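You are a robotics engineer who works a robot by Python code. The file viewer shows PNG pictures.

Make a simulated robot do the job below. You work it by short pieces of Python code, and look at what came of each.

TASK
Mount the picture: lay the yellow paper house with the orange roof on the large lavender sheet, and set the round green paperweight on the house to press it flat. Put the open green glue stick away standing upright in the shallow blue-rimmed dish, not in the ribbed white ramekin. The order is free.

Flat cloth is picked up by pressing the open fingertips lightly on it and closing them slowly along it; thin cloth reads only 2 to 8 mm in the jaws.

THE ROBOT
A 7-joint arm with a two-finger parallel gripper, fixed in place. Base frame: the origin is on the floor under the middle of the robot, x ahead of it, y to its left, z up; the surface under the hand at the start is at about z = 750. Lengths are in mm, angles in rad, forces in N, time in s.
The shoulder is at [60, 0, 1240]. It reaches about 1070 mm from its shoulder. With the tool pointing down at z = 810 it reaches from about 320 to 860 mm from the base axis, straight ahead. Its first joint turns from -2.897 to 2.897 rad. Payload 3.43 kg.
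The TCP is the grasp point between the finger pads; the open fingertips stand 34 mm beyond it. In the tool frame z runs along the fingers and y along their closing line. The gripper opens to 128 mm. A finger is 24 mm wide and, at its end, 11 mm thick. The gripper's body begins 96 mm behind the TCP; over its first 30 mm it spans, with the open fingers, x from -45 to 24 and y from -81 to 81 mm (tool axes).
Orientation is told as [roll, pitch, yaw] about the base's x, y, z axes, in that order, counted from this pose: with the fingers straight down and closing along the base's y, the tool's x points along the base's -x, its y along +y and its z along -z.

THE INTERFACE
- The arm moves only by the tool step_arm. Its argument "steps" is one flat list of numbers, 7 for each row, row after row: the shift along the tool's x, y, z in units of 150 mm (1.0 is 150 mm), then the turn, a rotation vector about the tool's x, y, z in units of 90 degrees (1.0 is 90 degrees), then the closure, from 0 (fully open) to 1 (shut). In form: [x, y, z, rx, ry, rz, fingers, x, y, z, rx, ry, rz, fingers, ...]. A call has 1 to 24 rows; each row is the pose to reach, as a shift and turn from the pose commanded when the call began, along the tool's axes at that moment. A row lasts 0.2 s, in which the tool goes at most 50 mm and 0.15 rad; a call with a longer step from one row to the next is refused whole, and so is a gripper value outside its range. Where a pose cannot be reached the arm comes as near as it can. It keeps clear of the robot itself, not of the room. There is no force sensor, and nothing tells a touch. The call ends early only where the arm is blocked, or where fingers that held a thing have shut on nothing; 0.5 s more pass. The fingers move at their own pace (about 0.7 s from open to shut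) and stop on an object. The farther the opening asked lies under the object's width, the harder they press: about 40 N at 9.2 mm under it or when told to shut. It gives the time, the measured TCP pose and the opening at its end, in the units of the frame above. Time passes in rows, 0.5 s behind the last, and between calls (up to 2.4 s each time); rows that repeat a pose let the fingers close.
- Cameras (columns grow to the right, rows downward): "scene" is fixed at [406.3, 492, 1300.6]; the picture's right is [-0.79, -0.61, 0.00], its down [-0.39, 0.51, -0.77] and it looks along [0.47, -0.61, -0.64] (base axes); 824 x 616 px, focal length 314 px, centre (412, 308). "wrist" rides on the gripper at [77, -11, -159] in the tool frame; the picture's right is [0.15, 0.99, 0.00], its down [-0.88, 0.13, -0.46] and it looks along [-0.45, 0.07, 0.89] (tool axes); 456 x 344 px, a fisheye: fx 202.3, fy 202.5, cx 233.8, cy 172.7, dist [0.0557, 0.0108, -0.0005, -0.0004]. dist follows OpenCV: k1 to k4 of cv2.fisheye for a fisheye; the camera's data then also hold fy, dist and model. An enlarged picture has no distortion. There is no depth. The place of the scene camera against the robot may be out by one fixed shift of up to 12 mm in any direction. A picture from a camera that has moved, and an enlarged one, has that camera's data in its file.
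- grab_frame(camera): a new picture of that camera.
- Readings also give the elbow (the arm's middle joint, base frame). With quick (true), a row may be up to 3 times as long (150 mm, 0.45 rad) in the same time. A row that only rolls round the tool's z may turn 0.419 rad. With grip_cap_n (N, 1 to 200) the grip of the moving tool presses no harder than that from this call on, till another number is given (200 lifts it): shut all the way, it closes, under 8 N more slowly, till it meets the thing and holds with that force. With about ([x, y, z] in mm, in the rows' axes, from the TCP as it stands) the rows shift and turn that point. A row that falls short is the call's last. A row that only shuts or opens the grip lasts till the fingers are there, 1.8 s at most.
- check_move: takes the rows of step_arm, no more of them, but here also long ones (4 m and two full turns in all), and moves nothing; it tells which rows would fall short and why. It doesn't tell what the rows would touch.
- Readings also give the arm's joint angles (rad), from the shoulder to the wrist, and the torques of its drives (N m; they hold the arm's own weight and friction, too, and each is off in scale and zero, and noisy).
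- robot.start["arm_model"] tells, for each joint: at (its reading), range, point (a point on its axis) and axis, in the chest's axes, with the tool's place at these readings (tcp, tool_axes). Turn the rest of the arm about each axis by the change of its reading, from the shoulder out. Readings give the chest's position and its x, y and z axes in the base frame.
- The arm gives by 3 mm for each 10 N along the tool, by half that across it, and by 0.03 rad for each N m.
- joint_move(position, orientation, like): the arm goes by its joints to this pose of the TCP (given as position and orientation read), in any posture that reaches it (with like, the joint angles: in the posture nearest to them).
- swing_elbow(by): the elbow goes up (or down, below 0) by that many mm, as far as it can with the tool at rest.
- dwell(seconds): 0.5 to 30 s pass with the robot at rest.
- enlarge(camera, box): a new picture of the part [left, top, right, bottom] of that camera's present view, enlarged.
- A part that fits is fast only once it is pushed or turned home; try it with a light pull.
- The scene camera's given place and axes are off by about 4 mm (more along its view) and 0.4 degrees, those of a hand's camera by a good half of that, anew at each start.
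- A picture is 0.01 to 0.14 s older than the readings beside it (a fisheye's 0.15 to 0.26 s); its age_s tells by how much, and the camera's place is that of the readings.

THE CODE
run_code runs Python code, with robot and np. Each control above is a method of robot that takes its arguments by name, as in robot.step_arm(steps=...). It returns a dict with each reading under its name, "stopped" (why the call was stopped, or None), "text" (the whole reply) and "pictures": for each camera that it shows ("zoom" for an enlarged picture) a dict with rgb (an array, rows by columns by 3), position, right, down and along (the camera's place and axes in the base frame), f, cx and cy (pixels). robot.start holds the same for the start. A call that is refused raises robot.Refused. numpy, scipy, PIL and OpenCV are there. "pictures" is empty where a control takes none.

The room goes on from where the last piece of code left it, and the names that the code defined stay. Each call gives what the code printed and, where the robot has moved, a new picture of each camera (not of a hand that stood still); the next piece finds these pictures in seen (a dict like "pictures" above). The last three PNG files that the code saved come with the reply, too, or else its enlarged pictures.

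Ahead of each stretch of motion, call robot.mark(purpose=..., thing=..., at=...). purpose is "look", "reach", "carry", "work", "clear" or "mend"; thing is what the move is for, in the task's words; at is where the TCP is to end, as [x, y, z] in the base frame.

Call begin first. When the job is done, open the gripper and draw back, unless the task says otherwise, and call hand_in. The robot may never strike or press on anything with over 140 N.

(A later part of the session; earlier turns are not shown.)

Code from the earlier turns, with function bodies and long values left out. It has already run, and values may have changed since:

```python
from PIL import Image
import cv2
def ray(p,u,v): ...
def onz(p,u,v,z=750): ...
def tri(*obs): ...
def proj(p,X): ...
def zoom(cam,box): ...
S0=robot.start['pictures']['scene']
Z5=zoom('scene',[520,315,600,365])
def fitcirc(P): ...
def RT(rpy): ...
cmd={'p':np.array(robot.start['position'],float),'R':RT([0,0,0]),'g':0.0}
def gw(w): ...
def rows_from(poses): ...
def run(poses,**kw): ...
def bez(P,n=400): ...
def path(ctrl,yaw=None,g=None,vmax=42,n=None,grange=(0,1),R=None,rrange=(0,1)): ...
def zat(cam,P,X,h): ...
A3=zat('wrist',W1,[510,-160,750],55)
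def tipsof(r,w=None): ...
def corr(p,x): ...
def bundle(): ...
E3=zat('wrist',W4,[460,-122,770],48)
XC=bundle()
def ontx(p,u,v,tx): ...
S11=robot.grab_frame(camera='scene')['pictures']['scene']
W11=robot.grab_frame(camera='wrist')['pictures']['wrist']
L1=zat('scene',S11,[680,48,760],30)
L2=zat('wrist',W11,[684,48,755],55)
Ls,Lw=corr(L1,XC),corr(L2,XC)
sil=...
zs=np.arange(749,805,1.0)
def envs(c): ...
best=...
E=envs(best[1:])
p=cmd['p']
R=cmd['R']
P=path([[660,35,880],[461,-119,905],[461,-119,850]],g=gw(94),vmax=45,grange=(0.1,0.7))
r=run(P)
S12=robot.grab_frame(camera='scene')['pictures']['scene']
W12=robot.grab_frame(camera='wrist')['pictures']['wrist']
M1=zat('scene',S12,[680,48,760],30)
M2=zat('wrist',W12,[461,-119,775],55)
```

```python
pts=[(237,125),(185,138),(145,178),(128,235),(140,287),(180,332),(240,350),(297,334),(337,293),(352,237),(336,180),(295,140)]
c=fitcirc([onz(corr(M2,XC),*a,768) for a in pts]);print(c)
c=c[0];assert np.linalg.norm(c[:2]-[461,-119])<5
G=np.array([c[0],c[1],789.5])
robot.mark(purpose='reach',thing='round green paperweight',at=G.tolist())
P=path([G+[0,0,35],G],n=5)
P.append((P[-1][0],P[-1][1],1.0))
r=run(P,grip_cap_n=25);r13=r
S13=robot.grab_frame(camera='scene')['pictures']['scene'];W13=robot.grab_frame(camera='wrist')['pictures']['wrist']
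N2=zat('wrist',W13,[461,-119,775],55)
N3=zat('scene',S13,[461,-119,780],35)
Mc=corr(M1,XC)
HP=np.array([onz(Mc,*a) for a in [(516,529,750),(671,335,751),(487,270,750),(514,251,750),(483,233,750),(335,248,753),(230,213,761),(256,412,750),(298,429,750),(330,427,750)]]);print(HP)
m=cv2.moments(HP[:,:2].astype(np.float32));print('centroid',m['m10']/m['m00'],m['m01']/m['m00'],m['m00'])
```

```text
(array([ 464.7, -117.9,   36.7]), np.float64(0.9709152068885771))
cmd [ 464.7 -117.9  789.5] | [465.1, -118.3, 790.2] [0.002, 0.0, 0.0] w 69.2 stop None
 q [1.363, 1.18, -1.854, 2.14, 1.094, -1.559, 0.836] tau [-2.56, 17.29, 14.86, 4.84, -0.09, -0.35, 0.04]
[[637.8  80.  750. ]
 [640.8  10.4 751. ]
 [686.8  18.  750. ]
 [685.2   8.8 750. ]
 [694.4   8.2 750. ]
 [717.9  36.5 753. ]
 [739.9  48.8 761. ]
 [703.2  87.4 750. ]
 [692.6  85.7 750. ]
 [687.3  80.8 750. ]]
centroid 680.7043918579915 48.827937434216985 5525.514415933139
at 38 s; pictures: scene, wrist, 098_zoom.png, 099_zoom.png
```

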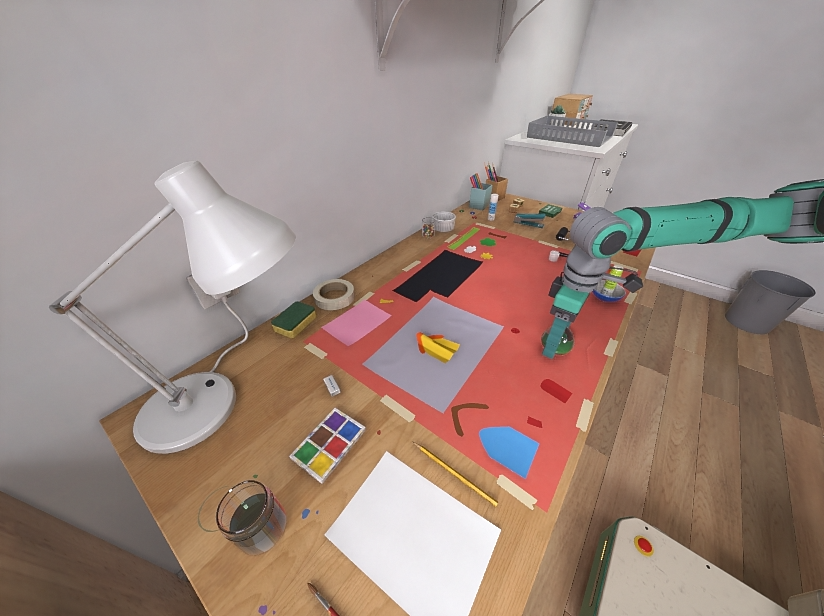

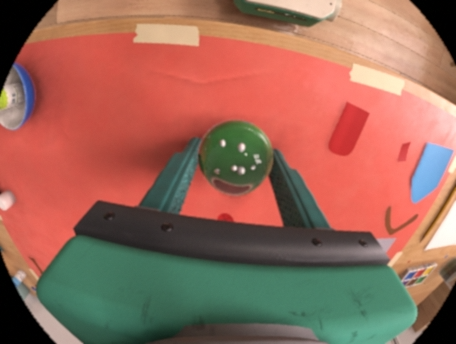

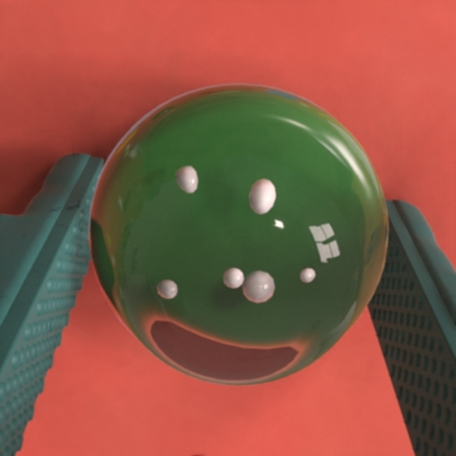

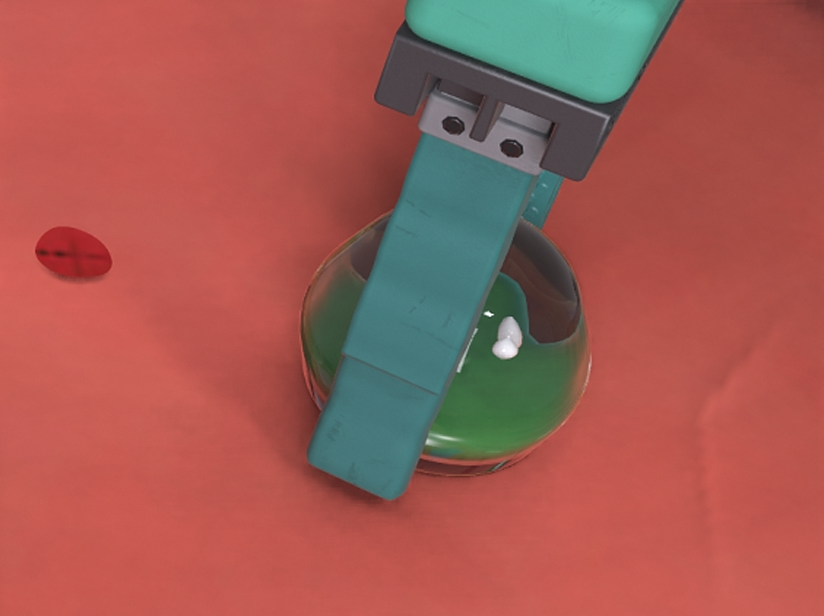

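```python
T=np.array([689.5,47.5,790.0])
robot.mark(purpose='carry',thing='round green paperweight',at=T.tolist())
p=cmd['p']
P=path([p+[0,0,65],[500,-90,865],[T[0],T[1],880],[T[0],T[1],812]],vmax=38)
P+=[(np.array([T[0],T[1],z]),P[-1][1],1.0) for z in (806,801,797,794,791.5,790)]
print(len(P))
r=run(P);r14=r
S14=robot.grab_frame(camera='scene')['pictures']['scene'];W14=robot.grab_frame(camera='wrist')['pictures']['wrist']
O1=zat('scene',S14,[685,48,765],32)
O2=zat('wrist',W14,[686,48,760],58)
```

```text
20
cmd [689.5  47.5 790. ] | [689.3, 46.5, 790.1] [0.002, 0.0, 0.0] w 69.2 stop None
 q [0.654, 1.196, -1.599, 1.478, 1.201, -1.51, 0.838] tau [-2.71, 24.85, 18.77, 3.78, -0.14, -0.02, -0.02]
at 42 s; pictures: scene, wrist, 104_zoom.png, 105_zoom.png
```

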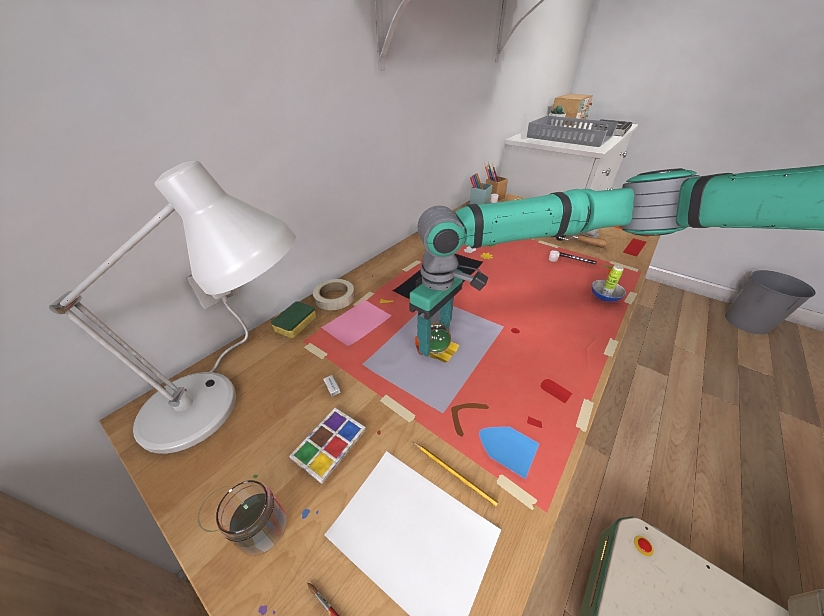

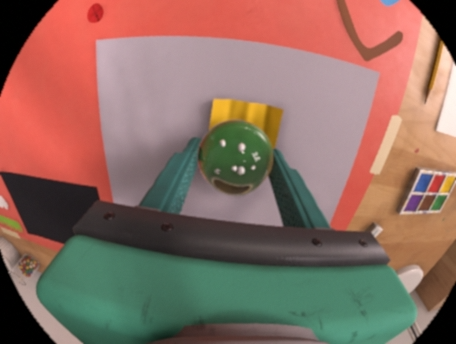

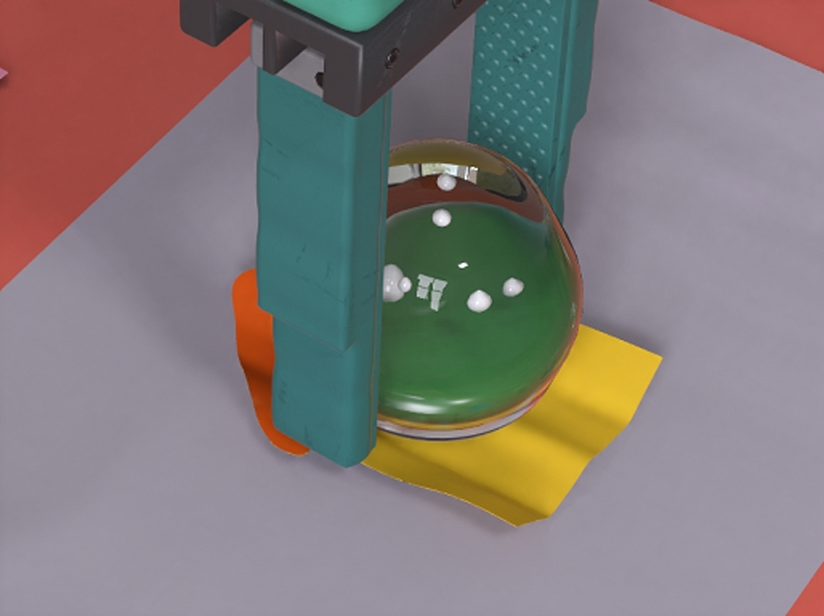

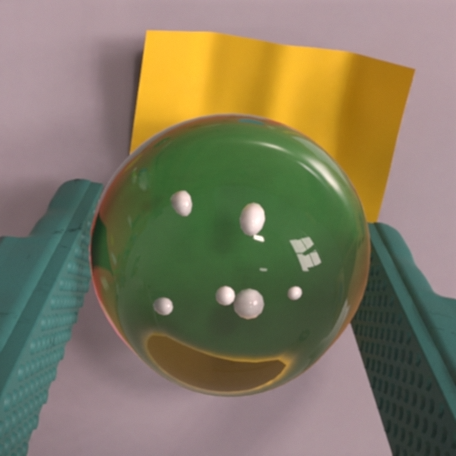

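```python
p=cmd['p'];R=cmd['R']
robot.mark(purpose='clear',thing='round green paperweight',at=[665,30,930])
P=[(p+[0,0,-1.5],R,1.0),(p+[0,0,-1.6],R,gw(73)),(p+[0,0,-1.0],R,gw(82)),(p+[0,0,1],R,gw(92)),(p+[0,0,8],R,gw(100)),(p+[0,0,26],R,gw(108)),(p+[0,0,55],R,gw(116)),(p+[-4,-3,88],R,gw(124)),(p+[-13,-9,117],R,0.),(p+[-21,-15,134],R,0.),(np.array([665,30,930.]),R,0.)]
r=run(P);r15=r
S15=robot.grab_frame(camera='scene')['pictures']['scene'];W15=robot.grab_frame(camera='wrist')['pictures']['wrist']
Q1=zat('scene',S15,[685,48,765],32)
Q2=zat('wrist',W15,[686,48,760],42)
Q3=zoom('scene',[480,240,640,370])
```

```text
cmd [665.  30. 930.] | [665.0, 30.1, 929.9] [-0.002, 0.001, 0.003] w 128.2 stop None
 q [0.73, 1.347, -1.48, 1.679, 1.354, -1.686, 0.925] tau [-2.16, 23.47, 18.25, 2.76, -0.01, -0.14, 0.06]
at 45 s; pictures: scene, wrist, 110_zoom.png, 111_zoom.png, 112_zoom.png
```

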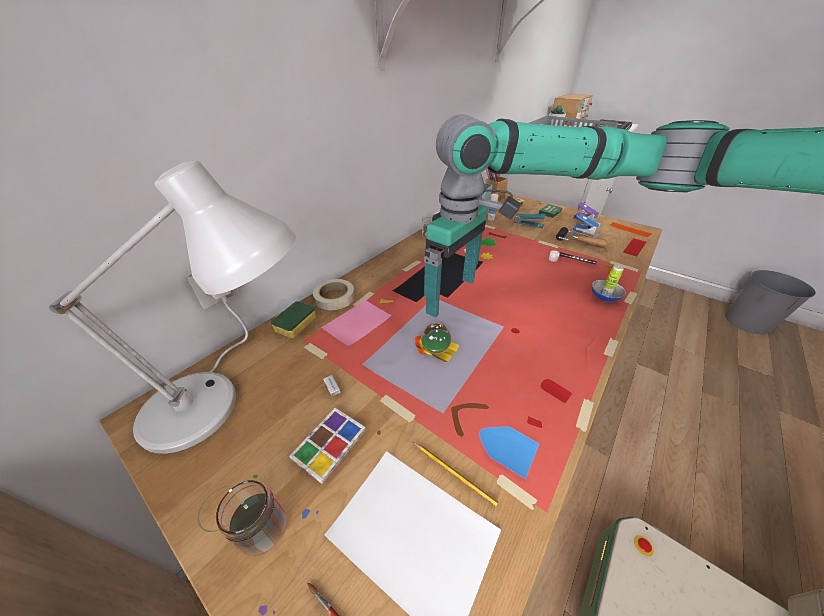

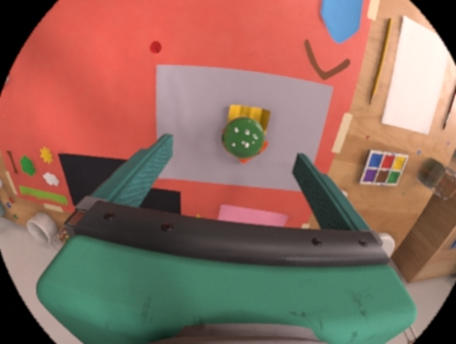

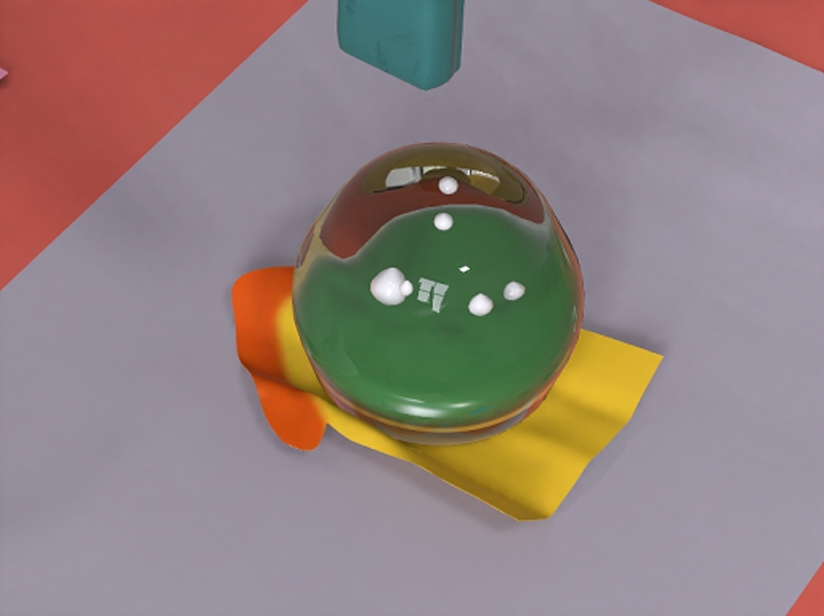

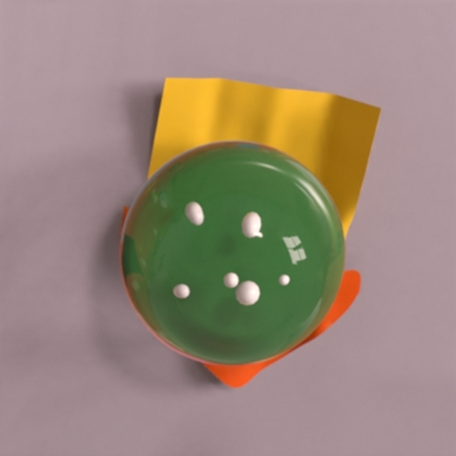

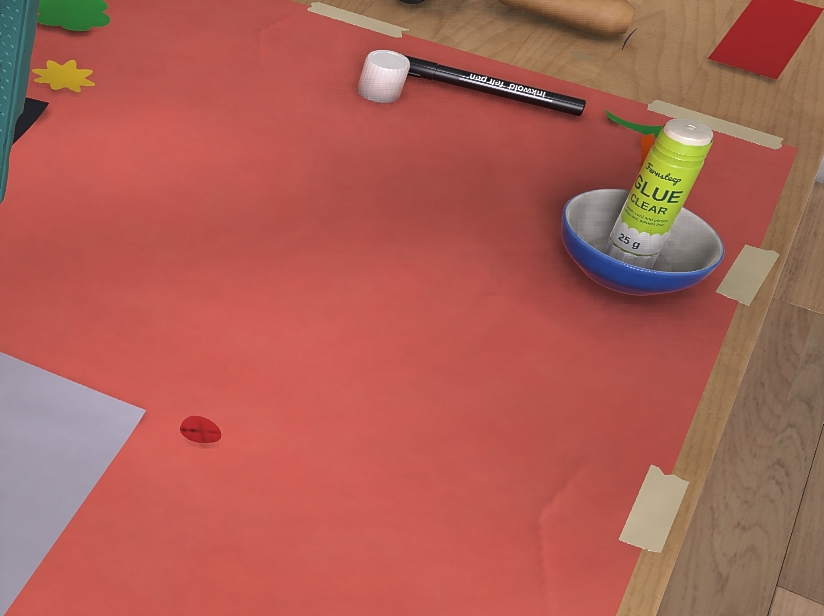

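```python
Qs,Qw=corr(Q1,XC),corr(Q2,XC)
for n,a,b in [('base+',(520,520),(382,108)),('base-',(663,356),(165,77)),('wave+',(550,517),(334,93)),('mid',(587,463),(277,89)),('wave-',(627,422),(217,77)),('apex',(234,280),(235,389)),('eave+',(313,450),(355,270))]:
    X,e=tri((Qs,*a),(Qw,*b));print(n,X,e)
print('sheet',[onz(corr(S15,XC),*a) for a in [(504,326),(444,412),(363,362)]])
a=S0['rgb'].astype(float);b=S15['rgb'].astype(float)
d=np.abs(cv2.GaussianBlur(a-b,(0,0),1)).max(2)
Image.fromarray(np.clip(d*4,0,255).astype(np.uint8)).save('diff.png')
```

```text
base+ [636.5  85.6 761.6] [0.4 0.4]
base- [638.4  18.8 758.4] [0. 0.]
wave+ [636.1  72.  750.2] [0.2 0.2]
mid [637.4  53.9 751.8] [0.2 0.2]
wave- [637.4  34.9 749.4] [0.2 0.2]
apex [739.8  58.6 754.3] [0.4 0.4]
eave+ [690.9  91.1 752.9] [0.2 0.2]
sheet [array([ 587.1, -113.9,  750. ]), array([572.8, 183. , 750. ]), array([786.8, 189.4, 750. ])]
at 45 s; pictures: diff.png
```

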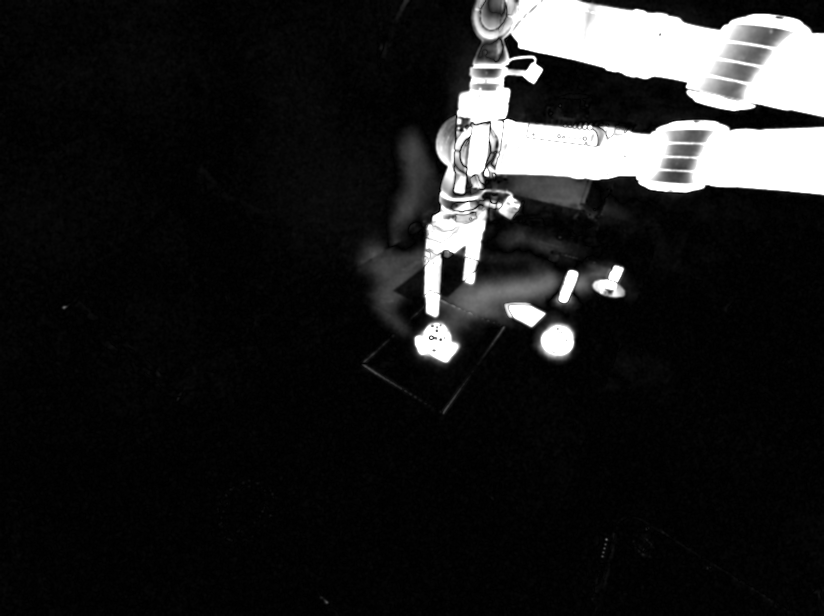

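Request:
hand_in()

```text
Handed in.
```

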